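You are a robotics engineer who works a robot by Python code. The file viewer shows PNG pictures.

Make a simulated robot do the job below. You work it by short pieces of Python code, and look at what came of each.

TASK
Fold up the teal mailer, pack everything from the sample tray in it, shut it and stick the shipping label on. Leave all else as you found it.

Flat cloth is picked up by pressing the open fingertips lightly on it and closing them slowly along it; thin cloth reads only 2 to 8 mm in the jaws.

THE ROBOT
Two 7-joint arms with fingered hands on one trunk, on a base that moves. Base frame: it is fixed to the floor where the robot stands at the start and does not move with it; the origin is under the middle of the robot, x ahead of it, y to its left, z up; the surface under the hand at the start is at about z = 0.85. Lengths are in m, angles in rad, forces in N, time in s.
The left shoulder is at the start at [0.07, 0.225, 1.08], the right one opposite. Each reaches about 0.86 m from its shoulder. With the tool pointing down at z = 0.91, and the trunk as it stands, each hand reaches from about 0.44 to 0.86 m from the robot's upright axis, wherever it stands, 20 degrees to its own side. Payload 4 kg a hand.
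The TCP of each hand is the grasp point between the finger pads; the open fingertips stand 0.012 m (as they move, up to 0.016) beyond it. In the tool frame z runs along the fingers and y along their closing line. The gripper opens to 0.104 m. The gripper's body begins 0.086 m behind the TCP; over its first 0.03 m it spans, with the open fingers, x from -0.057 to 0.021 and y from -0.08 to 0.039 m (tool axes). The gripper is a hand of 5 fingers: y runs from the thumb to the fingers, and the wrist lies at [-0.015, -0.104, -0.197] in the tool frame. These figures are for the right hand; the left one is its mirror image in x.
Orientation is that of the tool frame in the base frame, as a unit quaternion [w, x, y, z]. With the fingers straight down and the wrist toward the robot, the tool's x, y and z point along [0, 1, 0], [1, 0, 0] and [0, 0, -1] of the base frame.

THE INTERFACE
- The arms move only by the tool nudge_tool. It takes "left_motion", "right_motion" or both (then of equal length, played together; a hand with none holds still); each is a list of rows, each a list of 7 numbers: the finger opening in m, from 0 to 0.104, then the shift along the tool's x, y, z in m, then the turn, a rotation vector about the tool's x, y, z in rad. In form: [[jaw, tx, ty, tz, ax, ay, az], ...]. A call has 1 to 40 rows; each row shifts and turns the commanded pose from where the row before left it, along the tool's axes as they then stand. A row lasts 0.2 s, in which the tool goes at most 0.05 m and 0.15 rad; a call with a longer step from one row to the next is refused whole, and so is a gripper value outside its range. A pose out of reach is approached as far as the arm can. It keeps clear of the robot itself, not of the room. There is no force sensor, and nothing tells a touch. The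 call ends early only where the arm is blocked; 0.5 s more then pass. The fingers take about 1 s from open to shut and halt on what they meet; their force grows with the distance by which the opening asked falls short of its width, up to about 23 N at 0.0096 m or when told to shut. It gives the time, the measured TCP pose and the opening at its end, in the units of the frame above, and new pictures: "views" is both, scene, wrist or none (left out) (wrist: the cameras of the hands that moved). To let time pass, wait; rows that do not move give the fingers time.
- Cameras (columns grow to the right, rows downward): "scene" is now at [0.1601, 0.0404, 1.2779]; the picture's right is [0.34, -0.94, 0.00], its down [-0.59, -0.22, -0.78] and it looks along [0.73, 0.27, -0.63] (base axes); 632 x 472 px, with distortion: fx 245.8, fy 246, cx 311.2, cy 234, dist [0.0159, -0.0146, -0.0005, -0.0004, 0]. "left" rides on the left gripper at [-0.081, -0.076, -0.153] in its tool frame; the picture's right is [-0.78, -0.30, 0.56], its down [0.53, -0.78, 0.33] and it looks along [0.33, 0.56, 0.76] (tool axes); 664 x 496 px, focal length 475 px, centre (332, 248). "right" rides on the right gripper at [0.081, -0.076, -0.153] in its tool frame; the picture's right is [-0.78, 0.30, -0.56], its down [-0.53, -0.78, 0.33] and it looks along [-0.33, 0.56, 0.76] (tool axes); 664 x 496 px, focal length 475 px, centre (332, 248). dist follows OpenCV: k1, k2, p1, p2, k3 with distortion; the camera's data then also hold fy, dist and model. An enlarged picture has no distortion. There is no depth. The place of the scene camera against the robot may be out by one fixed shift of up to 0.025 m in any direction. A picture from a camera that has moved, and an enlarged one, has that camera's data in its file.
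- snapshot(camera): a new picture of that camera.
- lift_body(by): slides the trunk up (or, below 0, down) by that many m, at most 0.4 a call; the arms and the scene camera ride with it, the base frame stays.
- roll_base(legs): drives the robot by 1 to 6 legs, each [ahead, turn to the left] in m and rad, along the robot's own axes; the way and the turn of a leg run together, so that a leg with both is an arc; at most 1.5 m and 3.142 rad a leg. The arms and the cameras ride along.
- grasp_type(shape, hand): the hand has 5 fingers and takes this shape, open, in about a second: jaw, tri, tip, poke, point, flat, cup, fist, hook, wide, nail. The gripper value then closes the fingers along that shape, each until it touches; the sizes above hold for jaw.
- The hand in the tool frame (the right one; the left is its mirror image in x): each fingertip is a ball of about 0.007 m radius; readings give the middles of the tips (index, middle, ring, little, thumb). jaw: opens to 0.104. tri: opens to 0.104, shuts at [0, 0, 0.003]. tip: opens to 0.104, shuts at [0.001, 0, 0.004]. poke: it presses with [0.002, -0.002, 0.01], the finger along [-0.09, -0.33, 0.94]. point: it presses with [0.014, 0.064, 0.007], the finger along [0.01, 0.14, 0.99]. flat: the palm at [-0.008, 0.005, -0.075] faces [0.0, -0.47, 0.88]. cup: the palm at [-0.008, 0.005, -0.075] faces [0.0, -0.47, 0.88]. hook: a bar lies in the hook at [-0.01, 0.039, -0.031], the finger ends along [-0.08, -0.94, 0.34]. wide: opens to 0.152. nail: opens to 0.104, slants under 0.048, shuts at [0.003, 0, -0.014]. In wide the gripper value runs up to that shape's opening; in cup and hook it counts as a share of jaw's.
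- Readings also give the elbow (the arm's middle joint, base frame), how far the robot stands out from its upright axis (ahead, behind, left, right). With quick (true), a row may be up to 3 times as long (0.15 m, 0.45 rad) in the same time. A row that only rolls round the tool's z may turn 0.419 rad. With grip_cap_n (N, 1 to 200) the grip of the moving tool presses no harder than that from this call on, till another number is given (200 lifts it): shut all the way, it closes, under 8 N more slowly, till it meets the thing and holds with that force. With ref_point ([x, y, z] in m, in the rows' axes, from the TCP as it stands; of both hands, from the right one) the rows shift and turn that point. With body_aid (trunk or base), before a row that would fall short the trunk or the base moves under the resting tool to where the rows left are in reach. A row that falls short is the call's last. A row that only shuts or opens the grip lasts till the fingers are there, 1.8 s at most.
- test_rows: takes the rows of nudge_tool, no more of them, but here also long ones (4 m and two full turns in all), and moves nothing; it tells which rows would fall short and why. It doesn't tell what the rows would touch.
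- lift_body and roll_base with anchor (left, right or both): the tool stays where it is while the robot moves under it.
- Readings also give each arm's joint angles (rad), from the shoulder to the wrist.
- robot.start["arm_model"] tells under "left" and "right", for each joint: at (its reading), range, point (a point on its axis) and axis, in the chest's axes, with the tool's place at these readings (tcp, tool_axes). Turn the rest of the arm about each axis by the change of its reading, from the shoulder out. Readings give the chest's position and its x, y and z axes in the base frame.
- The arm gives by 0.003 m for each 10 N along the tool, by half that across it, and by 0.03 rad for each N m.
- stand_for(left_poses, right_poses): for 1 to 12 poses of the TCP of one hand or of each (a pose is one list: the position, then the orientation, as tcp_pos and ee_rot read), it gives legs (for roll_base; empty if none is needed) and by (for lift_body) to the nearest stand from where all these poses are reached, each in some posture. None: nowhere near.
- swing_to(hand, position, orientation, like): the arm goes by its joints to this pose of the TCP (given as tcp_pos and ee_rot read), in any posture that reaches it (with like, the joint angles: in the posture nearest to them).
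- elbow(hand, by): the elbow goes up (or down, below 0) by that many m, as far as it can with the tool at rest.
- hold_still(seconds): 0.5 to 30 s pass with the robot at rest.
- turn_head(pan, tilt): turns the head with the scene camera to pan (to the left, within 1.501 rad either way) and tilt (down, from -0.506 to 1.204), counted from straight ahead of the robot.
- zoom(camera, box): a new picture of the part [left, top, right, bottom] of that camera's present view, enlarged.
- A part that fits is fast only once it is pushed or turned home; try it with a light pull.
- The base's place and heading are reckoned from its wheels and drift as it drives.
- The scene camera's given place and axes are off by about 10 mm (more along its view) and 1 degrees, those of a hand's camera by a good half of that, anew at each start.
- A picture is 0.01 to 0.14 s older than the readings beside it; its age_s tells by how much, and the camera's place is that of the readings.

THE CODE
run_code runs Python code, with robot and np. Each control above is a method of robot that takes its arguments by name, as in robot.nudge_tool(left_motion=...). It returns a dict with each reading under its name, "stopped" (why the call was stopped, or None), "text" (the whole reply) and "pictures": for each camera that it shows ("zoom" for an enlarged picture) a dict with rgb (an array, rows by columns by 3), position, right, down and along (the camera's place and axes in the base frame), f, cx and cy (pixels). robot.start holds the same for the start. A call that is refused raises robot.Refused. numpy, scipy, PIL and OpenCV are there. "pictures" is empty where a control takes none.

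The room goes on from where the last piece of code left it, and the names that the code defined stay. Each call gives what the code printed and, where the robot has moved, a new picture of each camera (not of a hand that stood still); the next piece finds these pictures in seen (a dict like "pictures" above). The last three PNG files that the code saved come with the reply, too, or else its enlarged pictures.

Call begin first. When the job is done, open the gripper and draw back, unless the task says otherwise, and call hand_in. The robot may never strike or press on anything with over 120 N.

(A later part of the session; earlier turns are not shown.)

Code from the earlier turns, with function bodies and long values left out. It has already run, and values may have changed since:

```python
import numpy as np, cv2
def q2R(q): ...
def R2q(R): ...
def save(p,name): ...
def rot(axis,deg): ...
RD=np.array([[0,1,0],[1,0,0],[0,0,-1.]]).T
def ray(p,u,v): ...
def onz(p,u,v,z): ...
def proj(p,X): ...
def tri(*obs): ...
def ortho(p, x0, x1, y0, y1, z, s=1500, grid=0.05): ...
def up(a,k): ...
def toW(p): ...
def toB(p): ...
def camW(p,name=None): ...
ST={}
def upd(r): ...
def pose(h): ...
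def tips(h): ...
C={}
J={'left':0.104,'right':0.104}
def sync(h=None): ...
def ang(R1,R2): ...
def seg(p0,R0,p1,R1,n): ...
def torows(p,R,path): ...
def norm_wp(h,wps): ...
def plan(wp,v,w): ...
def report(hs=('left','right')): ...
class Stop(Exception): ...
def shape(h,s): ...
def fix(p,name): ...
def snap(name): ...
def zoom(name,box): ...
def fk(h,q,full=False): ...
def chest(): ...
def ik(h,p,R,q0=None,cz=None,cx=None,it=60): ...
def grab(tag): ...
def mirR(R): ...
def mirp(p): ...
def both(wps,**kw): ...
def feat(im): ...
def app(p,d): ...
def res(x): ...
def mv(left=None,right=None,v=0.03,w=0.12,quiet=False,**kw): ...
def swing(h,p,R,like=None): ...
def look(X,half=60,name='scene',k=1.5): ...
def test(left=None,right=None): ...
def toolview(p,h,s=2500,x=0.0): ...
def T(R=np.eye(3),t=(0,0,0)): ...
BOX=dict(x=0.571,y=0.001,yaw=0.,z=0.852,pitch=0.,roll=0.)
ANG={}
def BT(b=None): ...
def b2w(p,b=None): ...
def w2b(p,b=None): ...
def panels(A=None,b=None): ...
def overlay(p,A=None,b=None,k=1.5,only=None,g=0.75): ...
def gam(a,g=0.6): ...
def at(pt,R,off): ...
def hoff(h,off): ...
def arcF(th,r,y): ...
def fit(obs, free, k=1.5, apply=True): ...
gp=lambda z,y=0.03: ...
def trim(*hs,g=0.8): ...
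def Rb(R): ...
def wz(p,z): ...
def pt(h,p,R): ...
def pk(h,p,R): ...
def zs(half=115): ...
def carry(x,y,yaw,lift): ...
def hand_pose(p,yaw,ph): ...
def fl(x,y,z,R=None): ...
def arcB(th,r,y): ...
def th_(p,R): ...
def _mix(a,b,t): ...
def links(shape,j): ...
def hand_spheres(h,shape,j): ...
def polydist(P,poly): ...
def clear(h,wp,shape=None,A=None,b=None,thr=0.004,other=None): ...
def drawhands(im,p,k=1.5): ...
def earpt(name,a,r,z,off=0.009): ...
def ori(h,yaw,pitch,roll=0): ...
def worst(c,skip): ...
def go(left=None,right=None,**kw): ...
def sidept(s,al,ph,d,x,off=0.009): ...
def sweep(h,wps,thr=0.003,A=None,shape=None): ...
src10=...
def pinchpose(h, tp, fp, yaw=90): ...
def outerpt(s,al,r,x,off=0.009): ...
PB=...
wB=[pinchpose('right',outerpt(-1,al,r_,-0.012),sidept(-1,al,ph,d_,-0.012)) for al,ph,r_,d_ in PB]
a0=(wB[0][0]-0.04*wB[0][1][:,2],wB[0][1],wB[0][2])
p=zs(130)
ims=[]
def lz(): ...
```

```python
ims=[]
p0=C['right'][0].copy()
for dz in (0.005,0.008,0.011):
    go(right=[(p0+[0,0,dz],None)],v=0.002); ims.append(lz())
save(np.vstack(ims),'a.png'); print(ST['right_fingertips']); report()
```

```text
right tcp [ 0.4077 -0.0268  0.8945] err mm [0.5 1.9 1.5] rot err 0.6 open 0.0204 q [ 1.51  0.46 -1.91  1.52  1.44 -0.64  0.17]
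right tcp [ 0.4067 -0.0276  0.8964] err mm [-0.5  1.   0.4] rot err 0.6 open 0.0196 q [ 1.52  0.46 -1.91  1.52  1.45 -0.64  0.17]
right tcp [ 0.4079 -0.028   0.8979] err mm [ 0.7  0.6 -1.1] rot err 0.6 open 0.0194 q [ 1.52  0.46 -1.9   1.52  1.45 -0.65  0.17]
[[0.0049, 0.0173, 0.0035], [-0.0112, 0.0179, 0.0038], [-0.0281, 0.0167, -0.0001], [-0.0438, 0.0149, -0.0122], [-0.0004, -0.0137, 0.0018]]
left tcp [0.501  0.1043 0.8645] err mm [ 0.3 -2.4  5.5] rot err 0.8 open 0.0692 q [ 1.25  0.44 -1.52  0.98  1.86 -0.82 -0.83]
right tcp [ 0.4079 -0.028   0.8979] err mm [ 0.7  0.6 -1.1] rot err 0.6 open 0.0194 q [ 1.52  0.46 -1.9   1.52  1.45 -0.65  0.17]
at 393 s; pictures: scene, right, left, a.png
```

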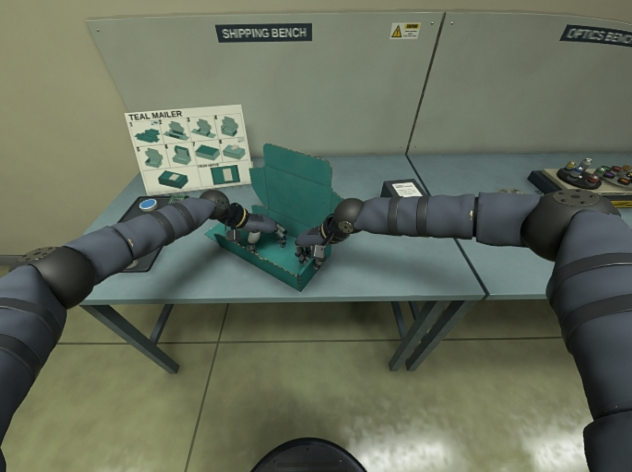

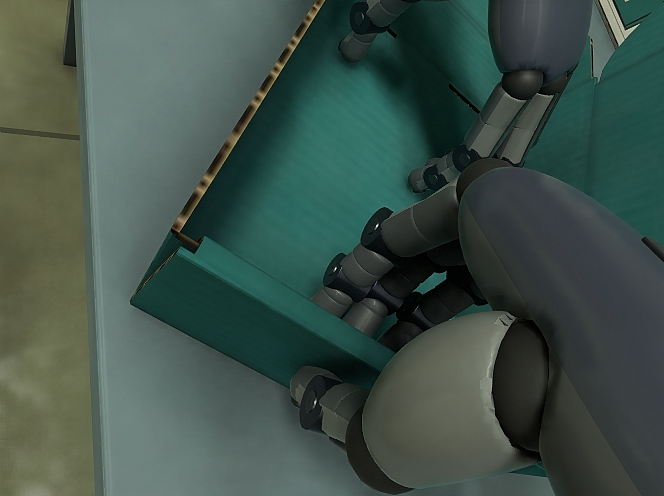

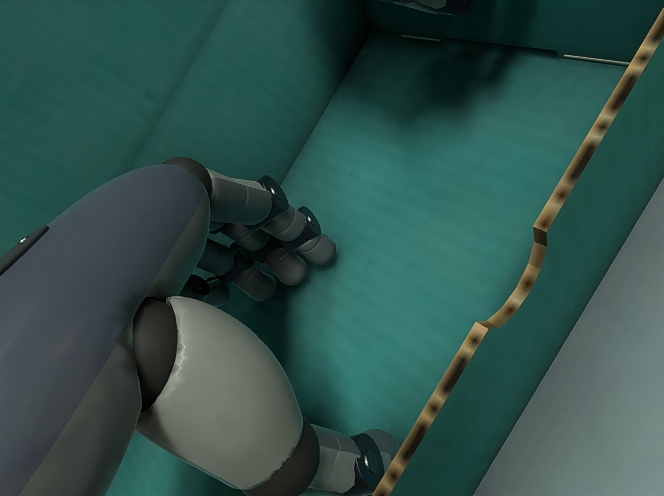

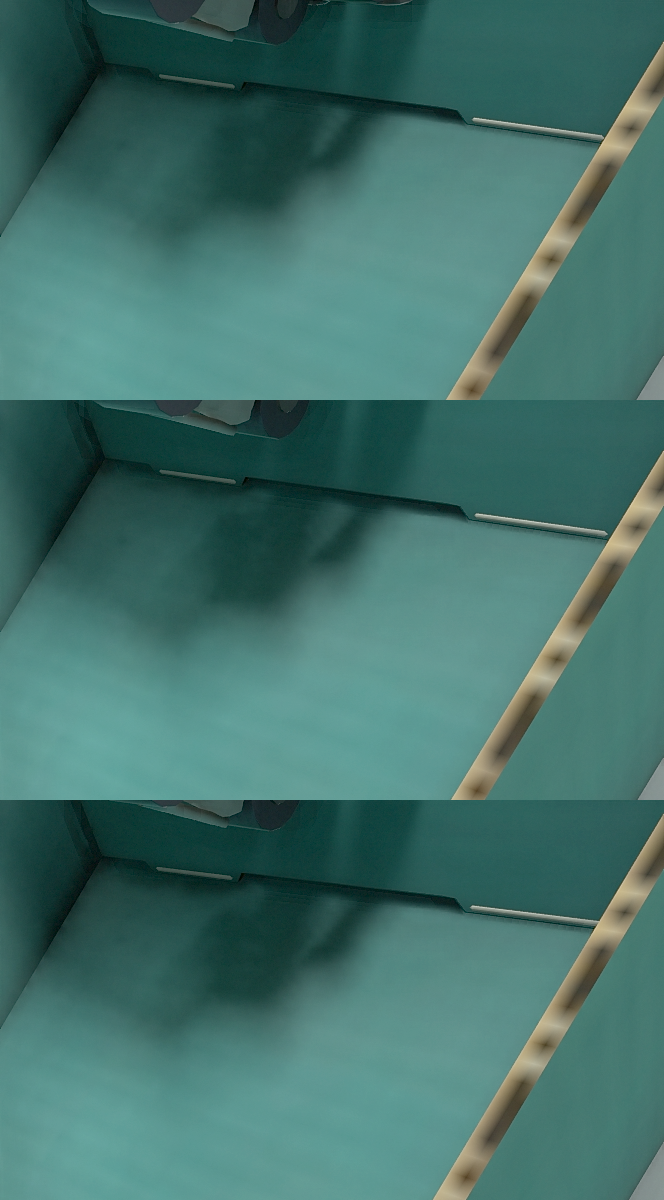

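```python
pl=snap('left'); z=zoom('left',[340,0,664,120]); pr=snap('right')
save(overlay(z,A=dict(ANG,IR=168),only=['base','IR','SR'],g=0.55),'a.png')
for uv in ((563,58),(628,64),(402,37),(440,40)): print(w2b(onz(pl,*uv,0.8535)))
zr=zoom('right',[110,200,330,365]); save(overlay(zr,A=dict(ANG,IR=168),only=['IR','SR','PR','F'],g=0.55),'b.png')
print([w2b(t) for t in tips('right')])
```

```text
[-0.0269 -0.0968  0.0015]
[-0.0506 -0.0979  0.0015]
[ 0.0588 -0.0964  0.0015]
[ 0.0348 -0.0976  0.0015]
[array([-0.0167, -0.1024,  0.0411]), array([-0.0007, -0.1018,  0.0406]), array([ 0.0163, -0.1026,  0.0444]), array([ 0.0321, -0.1034,  0.0565]), array([-0.0113, -0.1332,  0.0452])]
at 393 s; pictures: a.png, b.png
```

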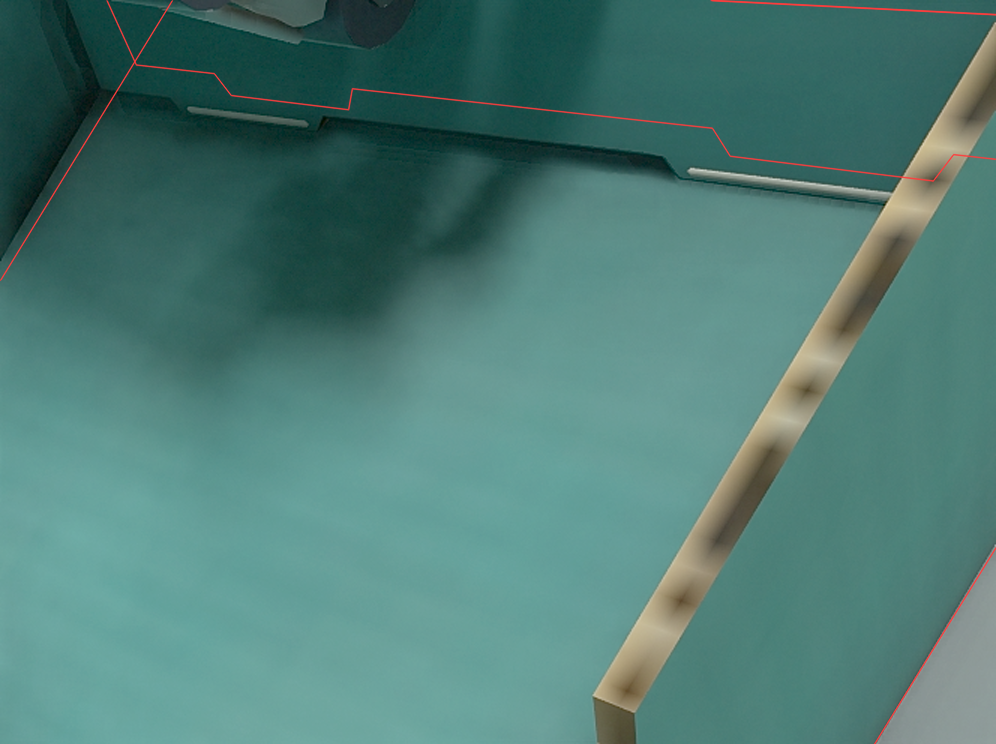

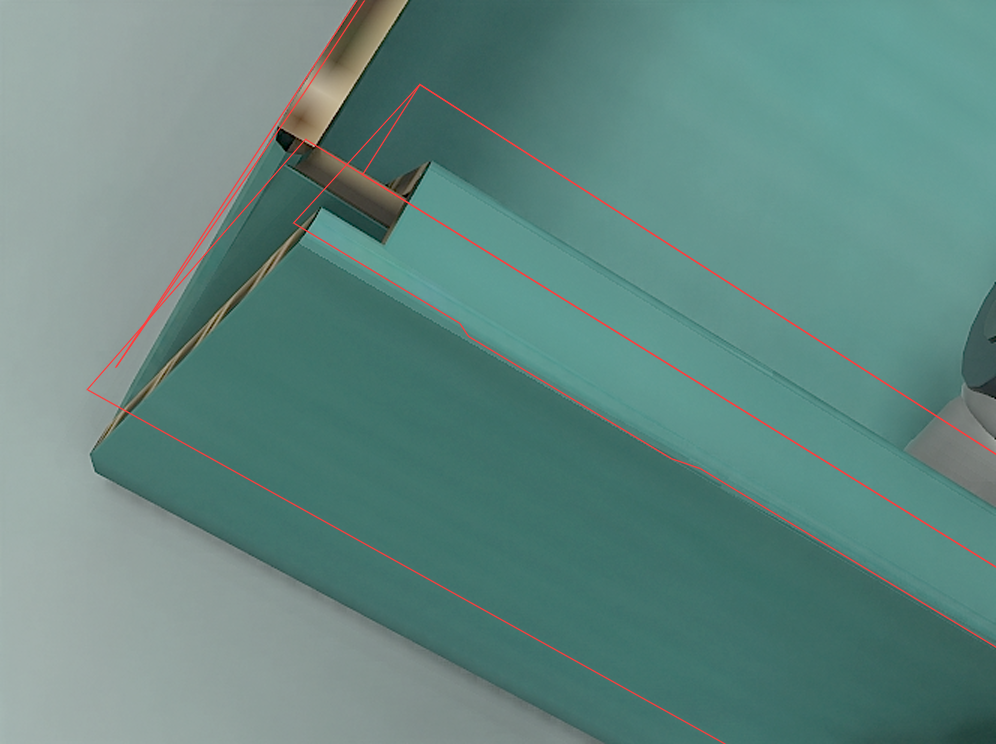

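```python
def pw(s,yf,zf,zt=None,x=-0.012):
    zt=zf if zt is None else zt
    return pinchpose('right' if s<0 else 'left',b2w([x,s*0.1335,zt]),b2w([x,s*yf,zf]))
w1=pw(-1,0.088,0.042); w2=pw(-1,0.078,0.03); w3=pw(-1,0.076,0.018)
print(clear('right',w3,A=dict(ANG,IR=155),thr=0.006)); print(clear('right',pw(-1,0.108,0.018),A=dict(ANG,IR=180),thr=0.006))
go(right=[w1,w2,w3],v=0.004); ims=[lz()]
go(right=[pw(-1,0.090,0.018)],v=0.003); ims.append(lz())
w4=pw(-1,0.098,0.020); go(right=[(w4[0],w4[1],0.0),None,None],v=0.003); ims.append(lz())
save(np.vstack(ims),'a.png')
```

```text
{'FR:then': 4.9, 'FR:t2': 5.0, 'FR:ttip': 3.5, 'SR:then': -0.3, 'SR:t2': 1.7, 'SR:ttip': 0.5, 'PR:then': -0.2, 'PR:t2': 1.8, 'IR:itip': 4.7, 'IR:mtip': 4.5, 'IR:then': 5.4}
{'FR:itip': 4.5, 'FR:mtip': 5.3, 'FR:ttip': 3.5, 'BR:rtip': 4.5, 'SR:ttip': 0.5, 'IR:i2': 3.1, 'IR:itip': 0.5, 'IR:mtip': 0.5, 'IR:rtip': 0.5, 'IR:ltip': 2.5}
right tcp [ 0.4154 -0.0162  0.8734] err mm [-0.7 -0.3  0.4] rot err 0.4 open 0.0440 q [ 1.46  0.44 -1.92  1.48  1.37 -0.54  0.21]
right tcp [ 0.4119 -0.0215  0.8727] err mm [-0.1  0.2 -0.3] rot err 0.4 open 0.0342 q [ 1.47  0.46 -1.92  1.52  1.35 -0.54  0.22]
right tcp [ 0.4085 -0.0246  0.8733] err mm [-1.3  0.3 -1.7] rot err 0.4 open 0.0202 q [ 1.47  0.48 -1.92  1.53  1.34 -0.54  0.22]
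at 399 s; pictures: scene, right, a.png
```

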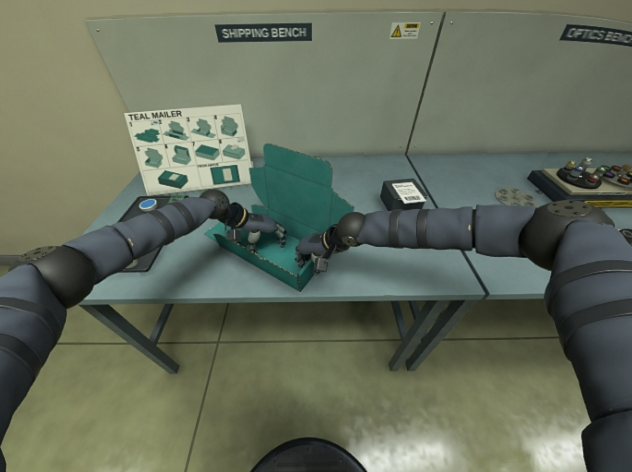

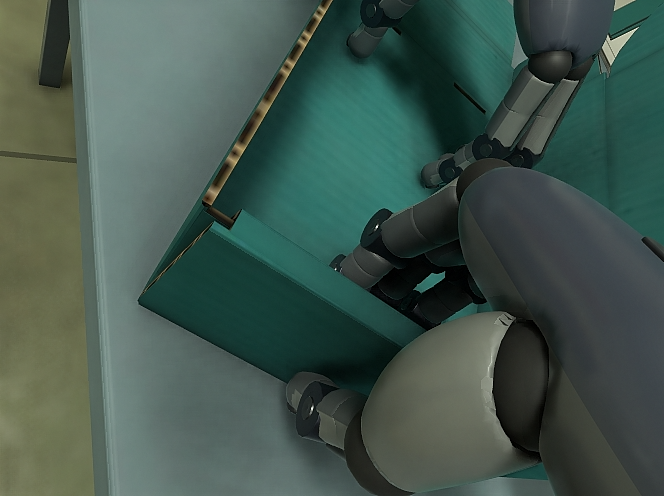

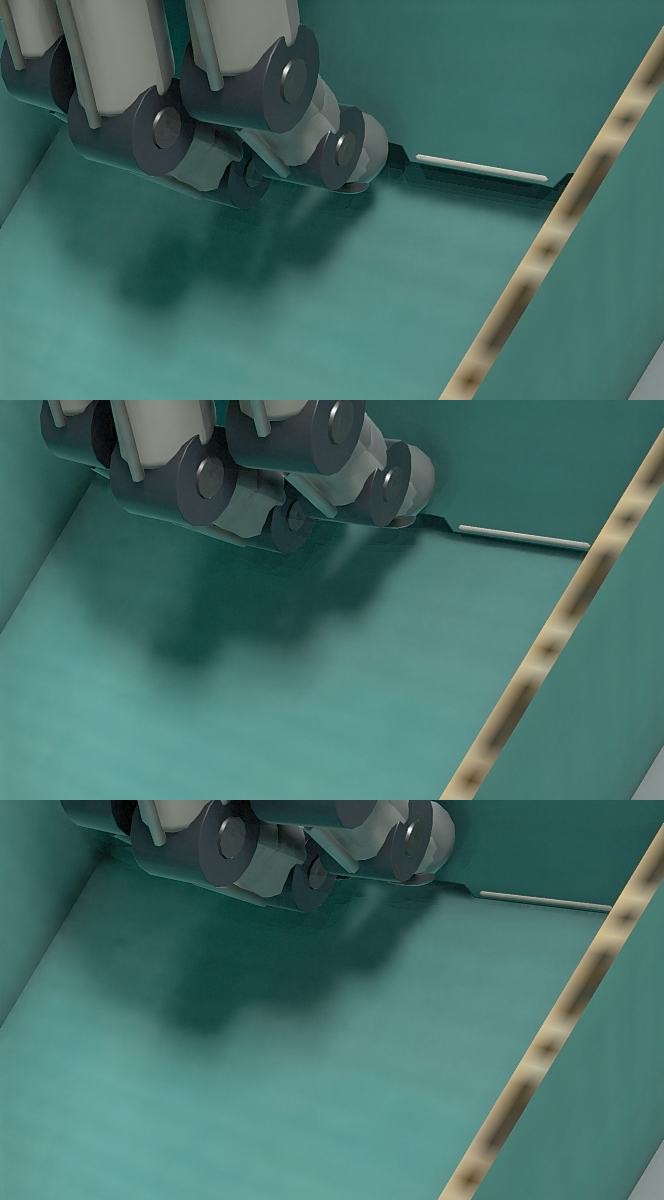

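```python
print([w2b(t) for t in tips('right')[[0,4]]])
p0,R0=C['right']; tp=b2w([-0.012,-0.1335,0.02]); ax=b2w([1,0,0])-b2w([0,0,0]); ey=b2w([0,1,0])-b2w([0,0,0])
ims=[]
for a,dy in ((5,0.001),(10,0.002),(15,0.003)):
    D=rot(ax,a); go(right=[(tp+D@(p0-tp)-dy*ey,D@R0)],w=0.03); ims.append(lz()); print([w2b(t) for t in tips('right')[[0,4]]])
save(np.vstack(ims),'a.png')
```

```text
[array([-0.0185, -0.0995,  0.0169]), array([-0.014 , -0.1322,  0.0193])]
right tcp [ 0.4069 -0.0281  0.8744] err mm [-2.1 -2.1 -2.1] rot err 0.4 open 0.0143 q [ 1.44  0.53 -1.91  1.58  1.26 -0.45  0.26]
[array([-0.0189, -0.1072,  0.0205]), array([-0.0128, -0.1298,  0.0202])]
right tcp [ 0.4069 -0.0275  0.8748] err mm [-1.3 -0.3 -3.2] rot err 0.5 open 0.0104 q [ 1.4   0.58 -1.88  1.61  1.16 -0.37  0.31]
[array([-0.0185, -0.1089,  0.0213]), array([-0.0127, -0.1272,  0.0207])]
right tcp [ 0.4051 -0.0271  0.8778] err mm [-2.2  1.5 -1.7] rot err 1.0 open 0.0102 q [ 1.34  0.62 -1.84  1.64  1.06 -0.3   0.35]
[array([-0.0202, -0.1095,  0.0251]), array([-0.0145, -0.1278,  0.0231])]
at 405 s; pictures: scene, right, a.png
```

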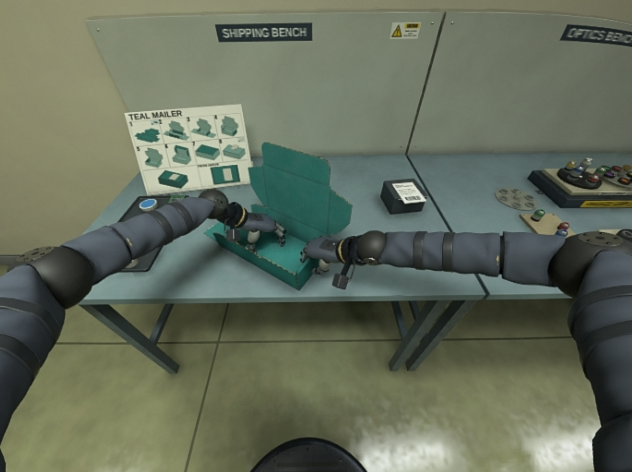

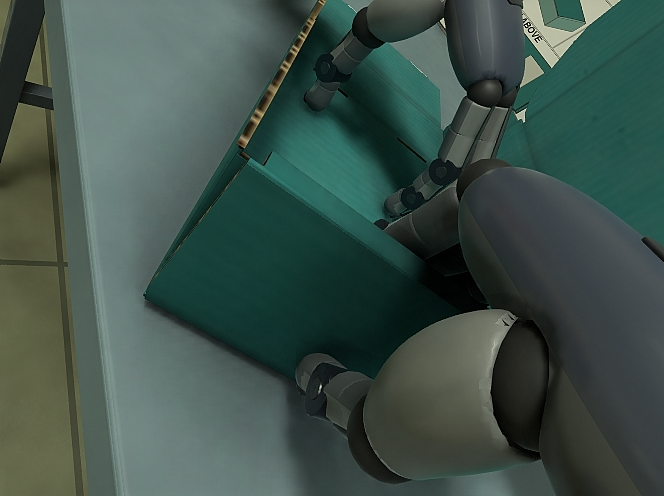

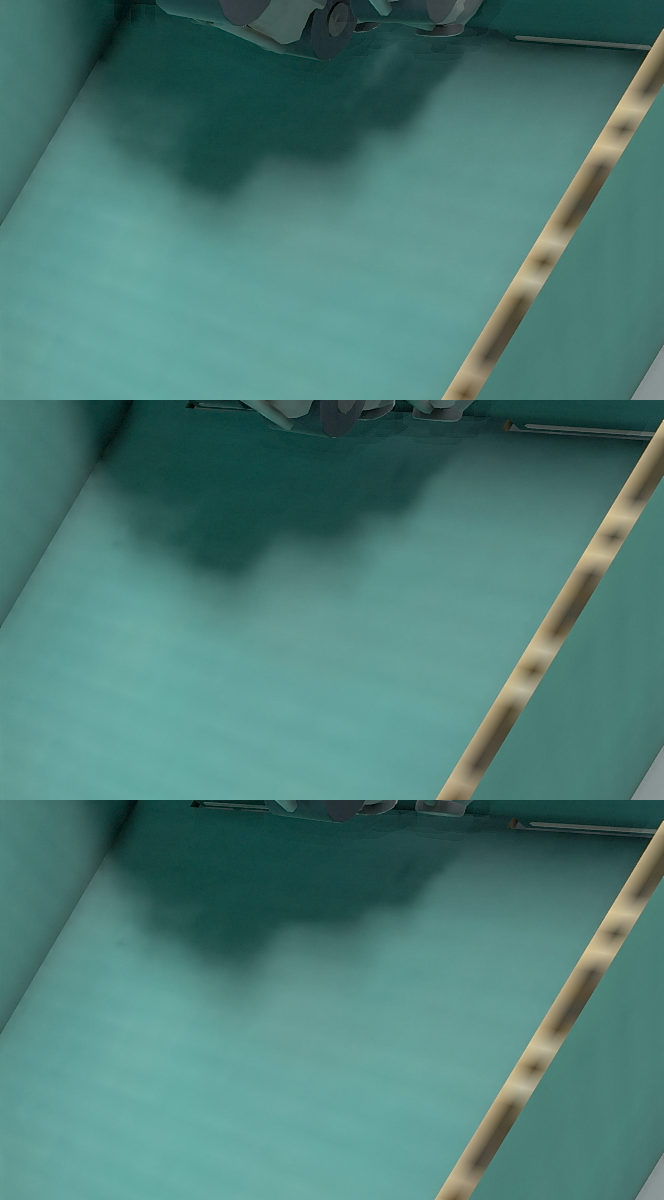

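```python
ims=[]
go(right=[(p0-0.002*ey,R0)],w=0.04,v=0.002)
go(right=[(p0-0.002*ey+[0,0,-0.003],rot(ax,-3)@R0)],w=0.04,v=0.002); ims.append(lz())
go(right=[(p0-0.003*ey+[0,0,-0.002],R0,0.022),None]); ims.append(lz())
go(right=[(None,None,0.04),None,(C['right'][0]+[0,0,0.03],None)],v=0.01); ims.append(lz())
save(np.vstack(ims),'a.png')
ANG.update(SR=90,IR=180); p=zs(130); save(overlay(p),'b.png')
```

```text
right tcp [ 0.4072 -0.0257  0.8747] err mm [-1.4  0.9 -0.3] rot err 0.2 open 0.0097 q [ 1.49  0.48 -1.96  1.54  1.35 -0.51  0.24]
right tcp [ 0.4071 -0.0252  0.8719] err mm [-1.5  1.4 -0.1] rot err 0.4 open 0.0093 q [ 1.49  0.45 -1.96  1.5   1.41 -0.56  0.2 ]
right tcp [ 0.408  -0.0264  0.8733] err mm [-0.1  1.   0.3] rot err 0.5 open 0.0214 q [ 1.48  0.48 -1.95  1.53  1.35 -0.52  0.23]
right tcp [ 0.4065 -0.0278  0.9039] err mm [-1.5 -0.4  0.9] rot err 0.6 open 0.0376 q [ 1.53  0.5  -1.92  1.58  1.39 -0.57  0.22]
at 411 s; pictures: scene, right, a.png, b.png
```

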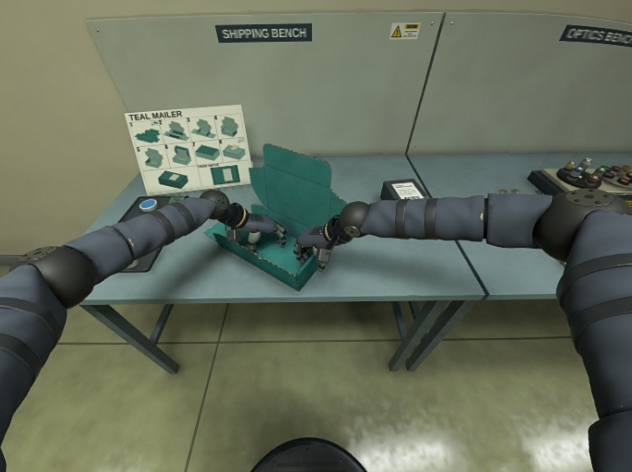

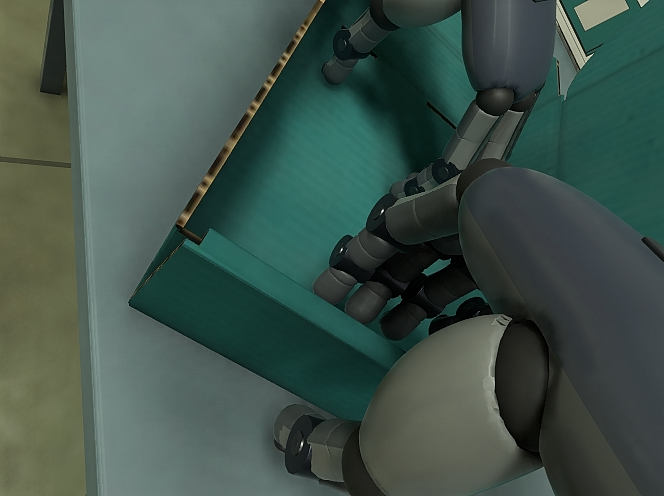

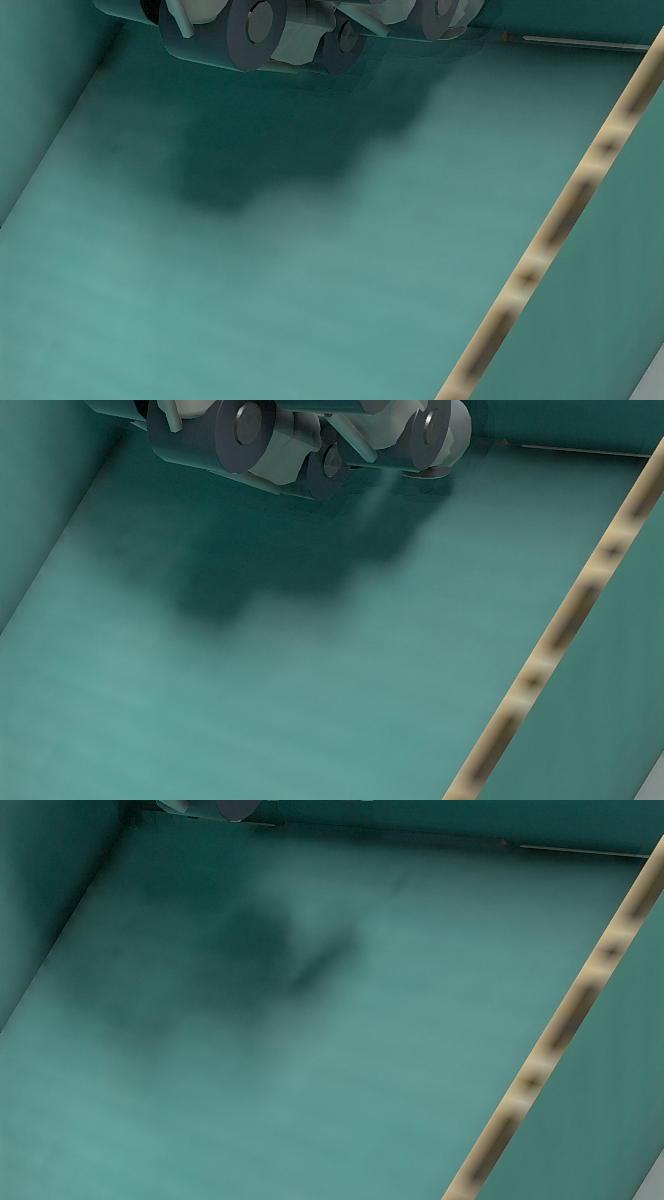

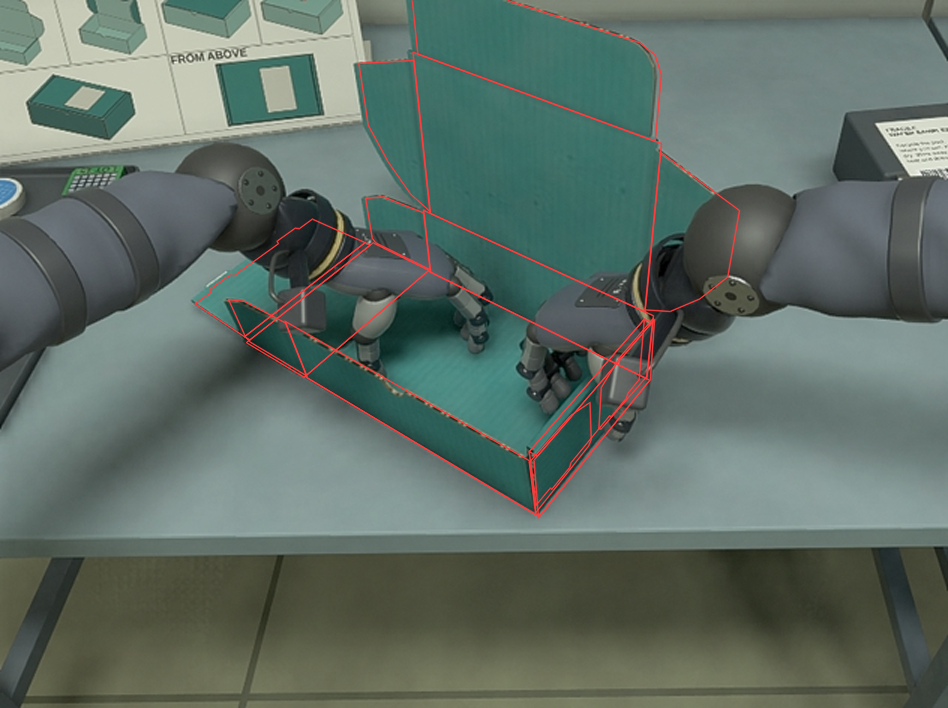

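```python
go(right=[(C['right'][0]+[0,0,0.07],None)],v=0.02,quiet=True)
go(right=[([0.33,-0.22,1.04],rot('z',35)@RD)],left=[(wz(C['left'][0],0.90),None)],quiet=True)
Rl2=Rb(rot('z',-50)@rot('y',-12)@RD)
wl=[(wz(C['left'][0],0.97),None),(b2w([-0.03,0.03,0.115]),Rl2)]; print(sweep('left',wl)); go(left=wl)
z=look(b2w([0,-0.115,0.02]),half=190,name='left'); save(up(gam(z['rgb'],.55),1.5),'a.png')
p=zs(130); save(overlay(p),'b.png')
```

```text
{}
left tcp [0.4781 0.1044 0.9669] err mm [-0.5 -0.4 -0.1] rot err 0.2 open 0.0689 q [ 1.27  0.52 -1.28  1.03  2.06 -1.14 -1.2 ]
at 417 s; pictures: scene, right, left, a.png, b.png
```

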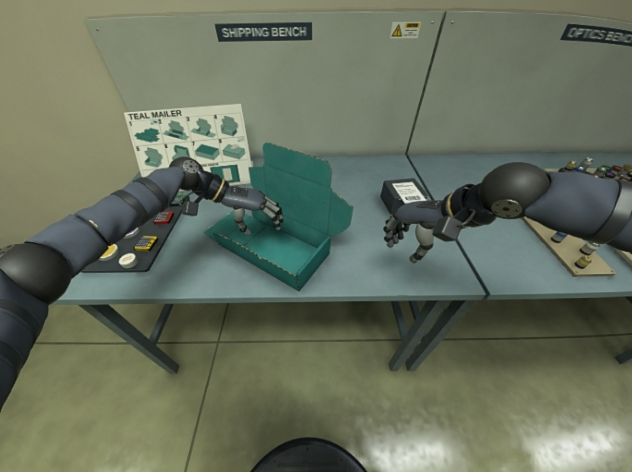

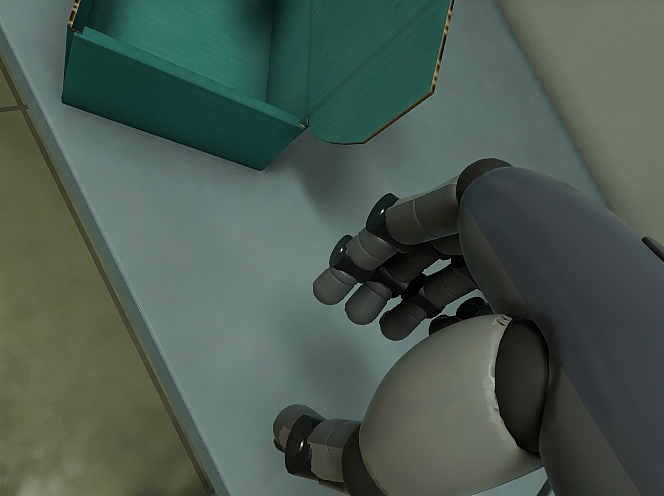

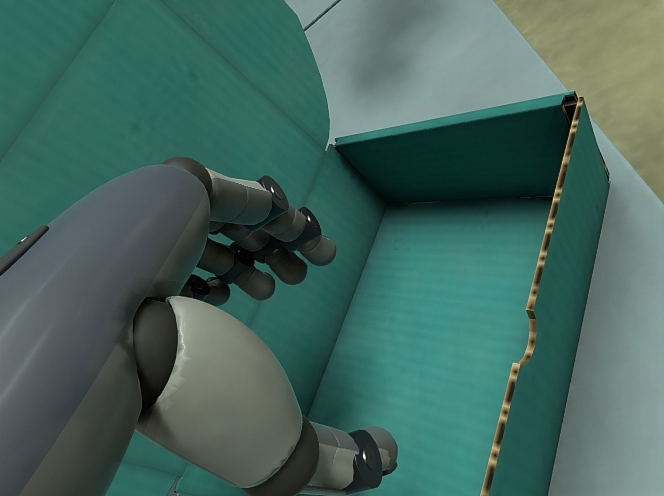

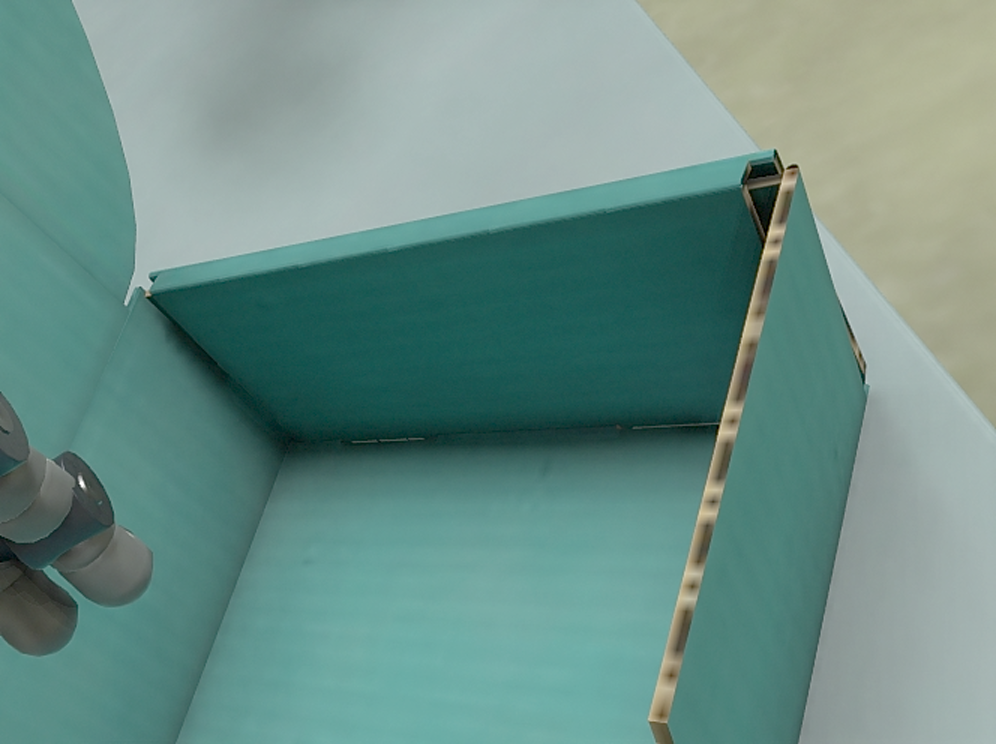

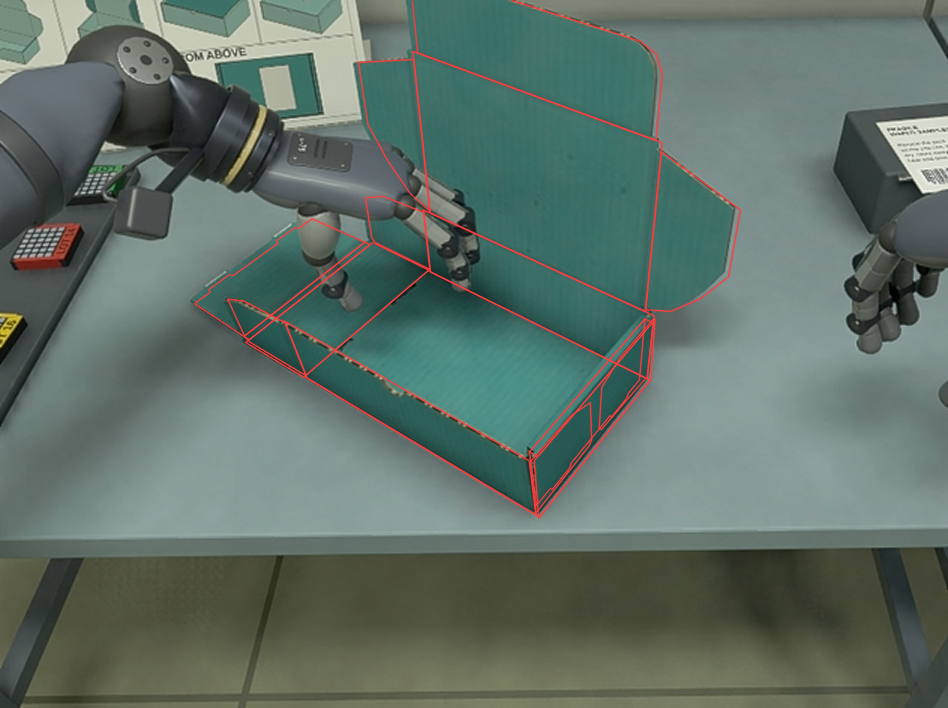

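```python
BOX.update(x=0.486,y=0.066,yaw=-35.0); ANG.update(B=87,F=88.5)
RLp=Rb(RD)
wl=[(b2w([-0.082,0.03,0.115]),RLp,0.04),(b2w([-0.082,0.03,0.042]),RLp)]; print(sweep('left',wl))
go(left=wl[:1]); trim('left'); go(left=wl[1:],v=0.015)
go(left=[(None,None,0.0)],grip_cap_n=20)
G=np.linalg.inv(BT())@T(C['left'][1],C['left'][0])
def carry(x,y,yaw,lift):
    M=BT(dict(x=x,y=y,yaw=yaw,z=0.852)); H=M@G; return (H[:3,3]+[0,0,lift],H[:3,:3])
wl=[carry(0.486,0.066,-35,0.008),carry(0.49,0.035,-15,0.008),carry(0.49,0.0,10,0.008),carry(0.49,0.0,10,0.0)]
go(left=wl,v=0.01,w=0.05)
go(left=[(None,None,0.04),None],grip_cap_n=200)
go(left=[(C['left'][0]+[0,0,0.08],None),([0.33,0.22,1.04],rot('z',-35)@RD)],quiet=True)
BOX.update(x=0.49,y=0.005,yaw=3)
p=zs(130); save(overlay(p),'b.png')
```

```text
{}
left tcp [0.4341 0.1367 0.967 ] err mm [-1.9 -0.9  0. ] rot err 0.1 open 0.0396 q [ 1.51  0.78 -1.69  1.71  1.24 -0.81  0.44]
left tcp [0.4364 0.1382 0.9668] err mm [ 0.4  0.6 -0.2] rot err 0.3 open 0.0396 q [ 1.51  0.78 -1.69  1.7   1.25 -0.81  0.43]
left tcp [0.4356 0.1385 0.8935] err mm [-0.5  0.8 -0.5] rot err 0.4 open 0.0396 q [ 1.37  0.75 -1.71  1.63  1.12 -0.7   0.46]
left tcp [0.4357 0.1385 0.8934] err mm [-0.3  0.9 -0.6] rot err 0.3 open 0.0000 q [ 1.37  0.75 -1.71  1.63  1.12 -0.7   0.46]
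left tcp [0.4053 0.0154 0.8922] err mm [ 1.3  0.1 -1.8] rot err 0.3 open 0.0000 q [ 1.26  0.32 -1.62  1.65  0.62 -1.46  1.61]
left tcp [0.4052 0.0152 0.8924] err mm [ 1.2 -0.1 -1.6] rot err 0.3 open 0.0404 q [ 1.26  0.32 -1.62  1.65  0.62 -1.46  1.61]
at 431 s; pictures: scene, left, b.png
```

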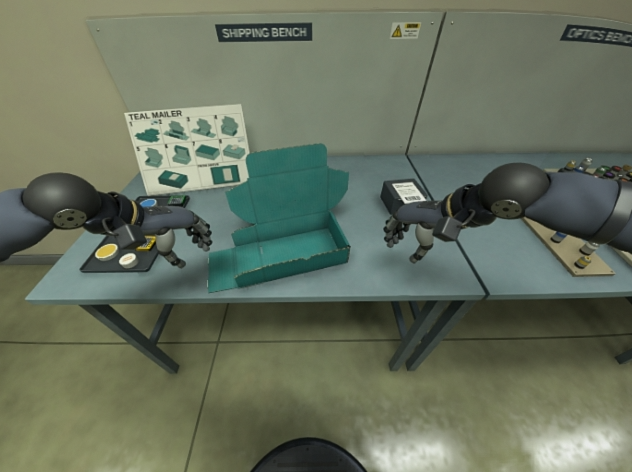

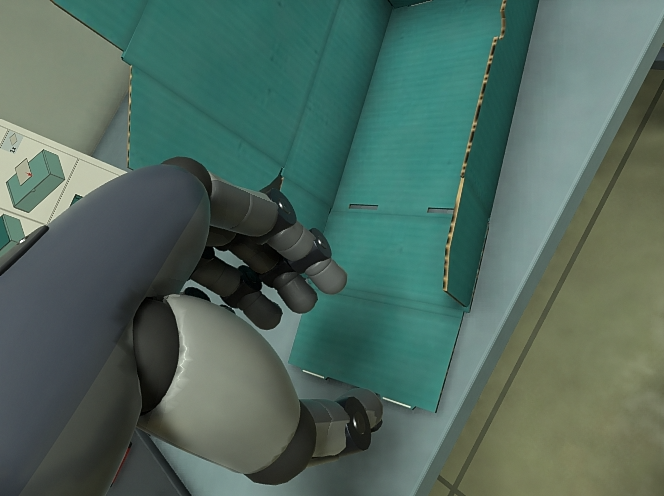

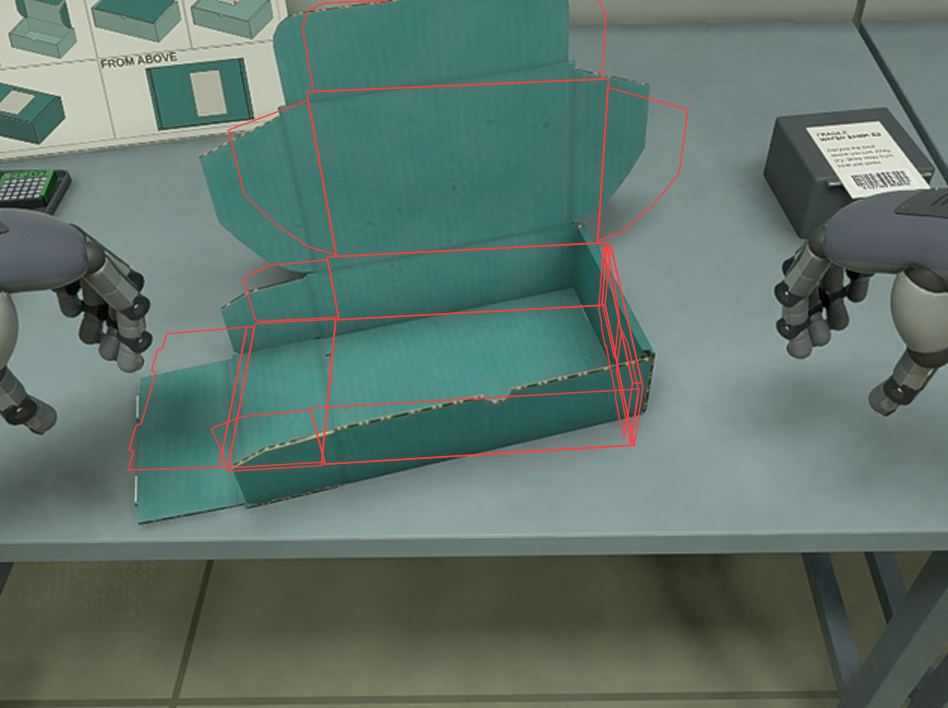

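```python
fit([(p,'IL',1,141,378),(p,'IL',10,138,522),(p,'F',2,651,354),(p,'base',0,645,411),(p,'lid',2,283,107),(p,'lid',1,573,63)],['x','y','yaw','B'])
RRp=Rb(RD)
wr=[(b2w([-0.082,-0.03,0.115]),RRp,0.04),(b2w([-0.082,-0.03,0.042]),RRp)]; print(sweep('right',wr))
go(right=wr[:1]); trim('right'); go(right=wr[1:],v=0.015)
go(right=[(None,None,0.0)],grip_cap_n=20)
G=np.linalg.inv(BT())@T(C['right'][1],C['right'][0])
wr=[carry(BOX['x'],BOX['y'],BOX['yaw'],0.008),carry(0.486,-0.063,33,0.008),carry(0.486,-0.063,33,0.0)]
go(right=wr,v=0.01,w=0.04)
go(right=[(None,None,0.04),None],grip_cap_n=200)
go(right=[(C['right'][0]+[0,0,0.08],None),([0.33,-0.26,1.04],rot('z',45)@RD)],quiet=True)
BOX.update(x=0.486,y=-0.063,yaw=35)
p=zs(130); save(overlay(p),'b.png')
```

```text
{'x': 495.7, 'y': 5.6, 'yaw': 14.9, 'B': 87.1} res [ 1.  0.  3.  1. -2.  1. -2.  0. -3.  0.  2. -1.]
{}
right tcp [ 0.4242 -0.0452  0.9677] err mm [ 0.  -0.8  0.7] rot err 0.1 open 0.0376 q [ 1.65  0.48 -1.88  1.74  0.96 -1.01  1.26]
right tcp [ 0.4233 -0.0443  0.9668] err mm [-0.9  0.2 -0.2] rot err 0.1 open 0.0376 q [ 1.65  0.48 -1.88  1.74  0.96 -1.01  1.26]
right tcp [ 0.4227 -0.0432  0.8931] err mm [-1.5  1.2 -0.9] rot err 0.2 open 0.0376 q [ 1.49  0.45 -1.91  1.67  0.79 -0.94  1.32]
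right tcp [ 0.4226 -0.043   0.8936] err mm [-1.6  1.5 -0.4] rot err 0.2 open 0.0002 q [ 1.49  0.45 -1.91  1.67  0.79 -0.94  1.32]
right tcp [ 0.4325 -0.1323  0.8946] err mm [-1.1  0.5  0.6] rot err 0.3 open 0.0002 q [ 1.59  0.69 -2.03  1.65  1.1  -0.56  0.7 ]
right tcp [ 0.4324 -0.1322  0.8948] err mm [-1.2  0.6  0.8] rot err 0.3 open 0.0393 q [ 1.59  0.69 -2.03  1.65  1.1  -0.56  0.7 ]
at 445 s; pictures: scene, right, b.png
```

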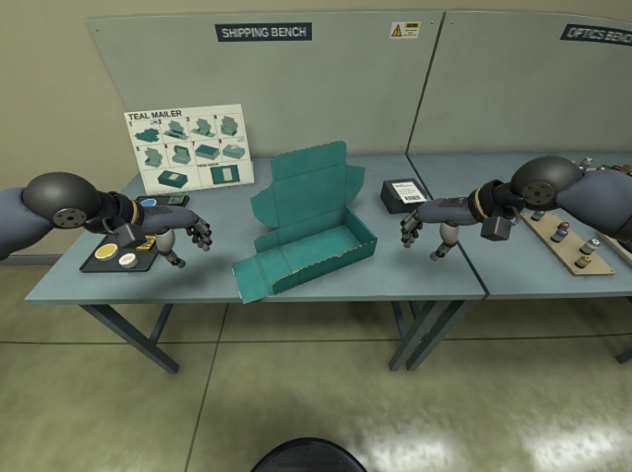

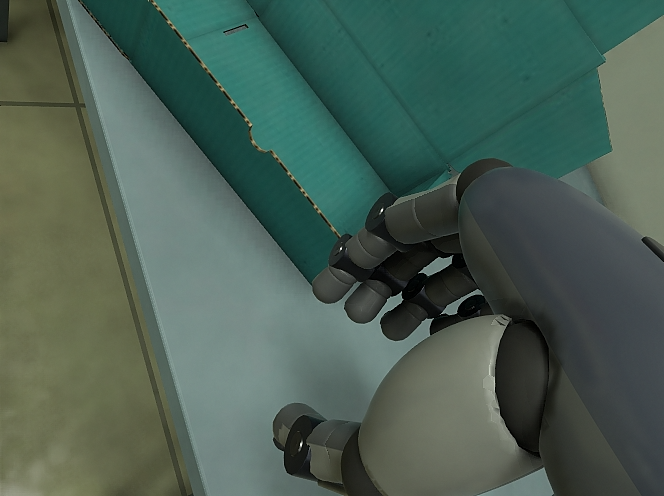

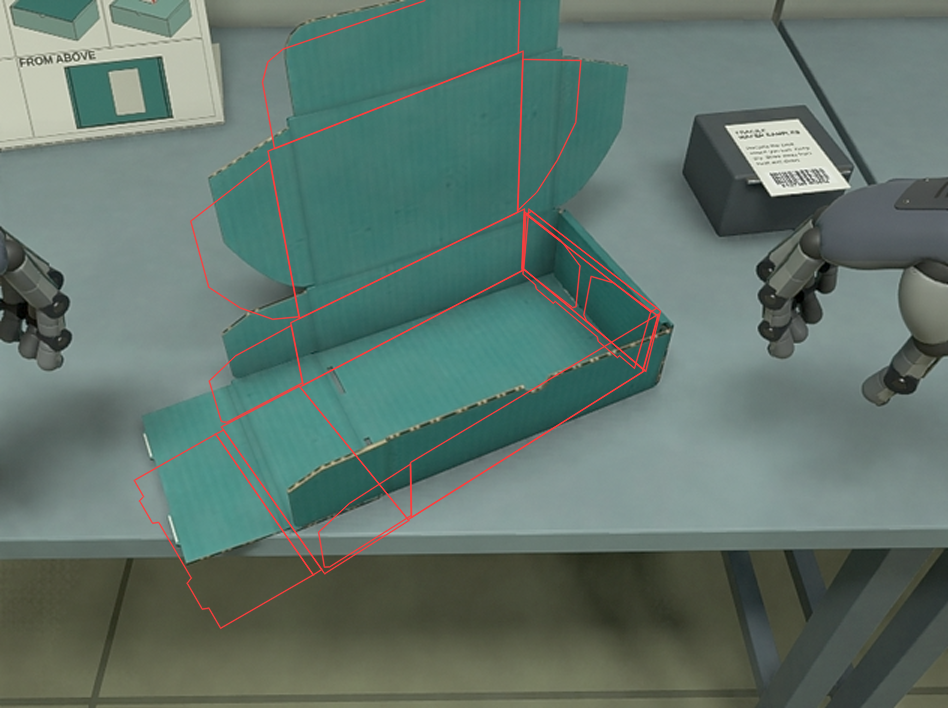

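```python
fit([(p,'IL',1,142,415),(p,'IL',10,186,562),(p,'F',2,672,324),(p,'base',0,660,385),(p,'lid',2,287,119),(p,'lid',1,562,49)],['x','y','yaw','B'])
RRp=Rb(rot('z',6)@RD)
wr=[(b2w([-0.082,-0.03,0.115]),RRp,0.04),(b2w([-0.082,-0.03,0.042]),RRp)]; print(sweep('right',wr))
go(right=wr[:1]); trim('right'); go(right=wr[1:],v=0.015)
go(right=[(None,None,0.0)],grip_cap_n=20)
G=np.linalg.inv(BT())@T(C['right'][1],C['right'][0])
wr=[carry(BOX['x'],BOX['y'],BOX['yaw'],0.008),carry(0.484,-0.063,37,0.008),carry(0.484,-0.063,37,0.0)]
go(right=wr,v=0.01,w=0.04)
go(right=[(None,None,0.04),None],grip_cap_n=200)
go(right=[(C['right'][0]+[0,0,0.08],None),([0.33,-0.26,1.04],rot('z',45)@RD)],quiet=True)
BOX.update(x=0.486,y=-0.063,yaw=35)
p=zs(130); save(overlay(p),'b.png')
```

```text
{'x': 497.2, 'y': -70.6, 'yaw': 24.2, 'B': 86.5} res [ 1.  1.  2.  1. -3.  4. -5. -0.  2. -2.  1. -1.]
{}
right tcp [ 0.4321 -0.1287  0.969 ] err mm [-2.6  3.   2. ] rot err 0.5 open 0.0393 q [ 1.74  0.71 -2.01  1.74  1.23 -0.68  0.7 ]
right tcp [ 0.4355 -0.132   0.966 ] err mm [ 0.8 -0.4 -1. ] rot err 0.2 open 0.0393 q [ 1.74  0.72 -2.01  1.73  1.23 -0.68  0.71]
right tcp [ 0.4359 -0.1326  0.8921] err mm [ 1.2 -1.  -1.9] rot err 0.2 open 0.0393 q [ 1.57  0.68 -2.03  1.65  1.04 -0.58  0.8 ]
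right tcp [ 0.4358 -0.1327  0.8923] err mm [ 1.1 -1.1 -1.7] rot err 0.2 open 0.0001 q [ 1.57  0.68 -2.02  1.65  1.04 -0.58  0.8 ]
right tcp [ 0.4388 -0.1364  0.8927] err mm [ 2.3 -0.1 -1.3] rot err 0.4 open 0.0000 q [ 1.6   0.68 -2.07  1.57  1.41 -0.45  0.27]
right tcp [ 0.4384 -0.1366  0.8928] err mm [ 1.8 -0.3 -1.2] rot err 0.5 open 0.0410 q [ 1.6   0.68 -2.07  1.57  1.41 -0.45  0.27]
at 457 s; pictures: scene, b.png
```

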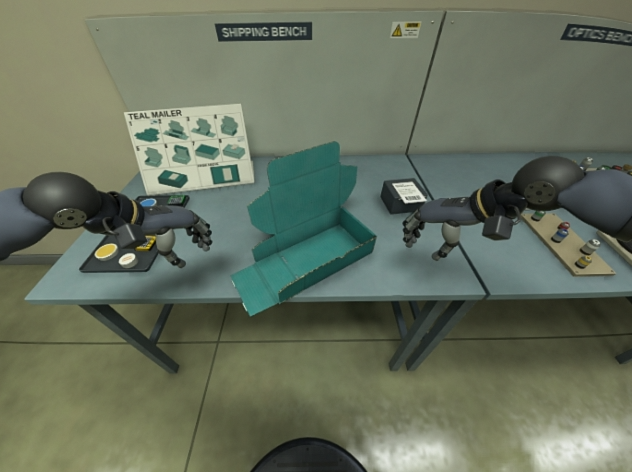

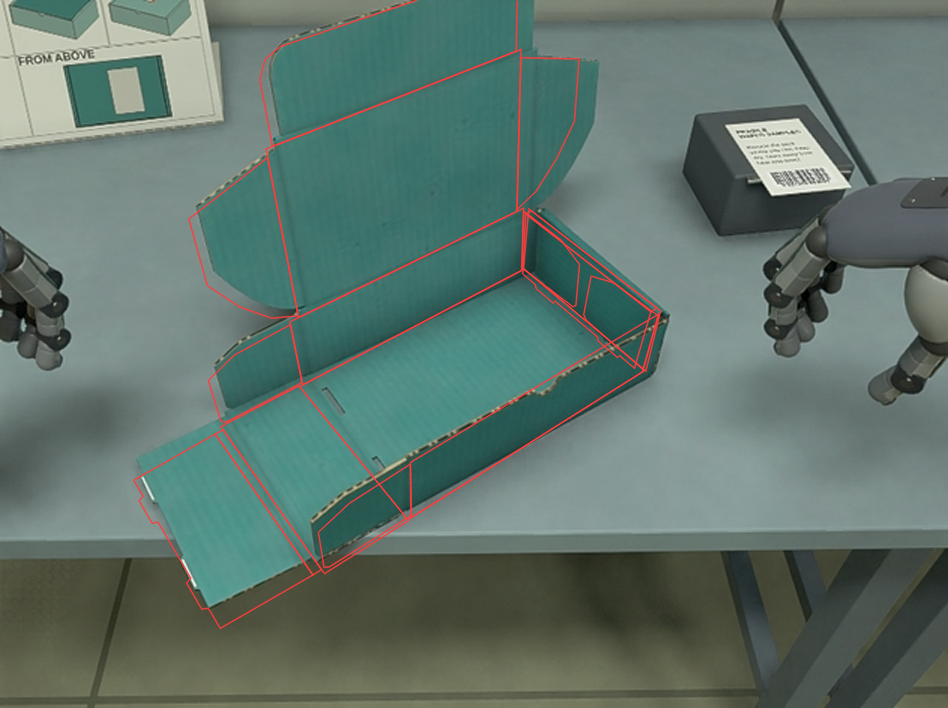

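```python
fit([(p,'IL',1,137,461),(p,'IL',10,210,607),(p,'F',2,668,314),(p,'base',0,656,371),(p,'lid',2,273,139),(p,'lid',1,535,49)],['x','y','yaw','B'])
RRh=ori('right',30,0); hp=b2w([-0.012,-0.04,0])
wr=[(wz(hp,0.99),RRh,0.07),(wz(hp,0.885),RRh)]; print(sweep('right',wr,thr=0.008))
go(right=wr); trim('right')
go(right=[(wz(hp,0.859),RRh)],v=0.005)
shape('left','point')
path=[(-12,100),(0,100),(25,90),(50,78),(75,68),(100,60),(120,57),(137,55)]
wps=[pt('left',earpt('BL',-12,0.13,0.12),ori('left',95,15))]+[pt('left',earpt('BL',a,0.056,0.03),ori('left',y,20)) for a,y in path]
for w_,(a,y) in zip(wps[1:],path): print(a,worst(clear('left',w_,A=dict(ANG,BL=max(a,0)),thr=0.02),['BL:itip']))
print(sweep('left',wps[:2])); print(test(left=wps))
p=zs(130); save(overlay(p),'b.png')
```

```text
{'x': 489.9, 'y': -67.9, 'yaw': 31.9, 'B': 86.2} res [ 1. -1.  3.  1. -3.  3. -5.  2.  2. -1.  0. -2.]
{}
right tcp [ 0.5013 -0.1099  0.8829] err mm [ 0.4 -1.7 -2.1] rot err 0.4 open 0.0680 q [ 1.41  0.47 -1.8   1.06  2.04 -0.7  -0.74]
right tcp [ 0.5018 -0.1093  0.8855] err mm [ 1.  -1.1  0.5] rot err 0.3 open 0.0680 q [ 1.42  0.47 -1.8   1.06  2.03 -0.7  -0.73]
right tcp [ 0.5021 -0.1075  0.8647] err mm [1.3 0.6 5.7] rot err 0.4 open 0.0679 q [ 1.37  0.45 -1.78  1.01  2.03 -0.69 -0.78]
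-12 (9, 'BL:i1')
0 (-0.7, 'BL:i2')
25 (2.1, 'BL:i2')
50 (4.7, 'BL:i2')
75 (7.5, 'BL:i2')
100 (9, 'BL:i2')
120 (9, 'BL:i2')
137 (9, 'BL:i2')
{}
['every row is in reach']
at 464 s; pictures: scene, right, left, b.png
```

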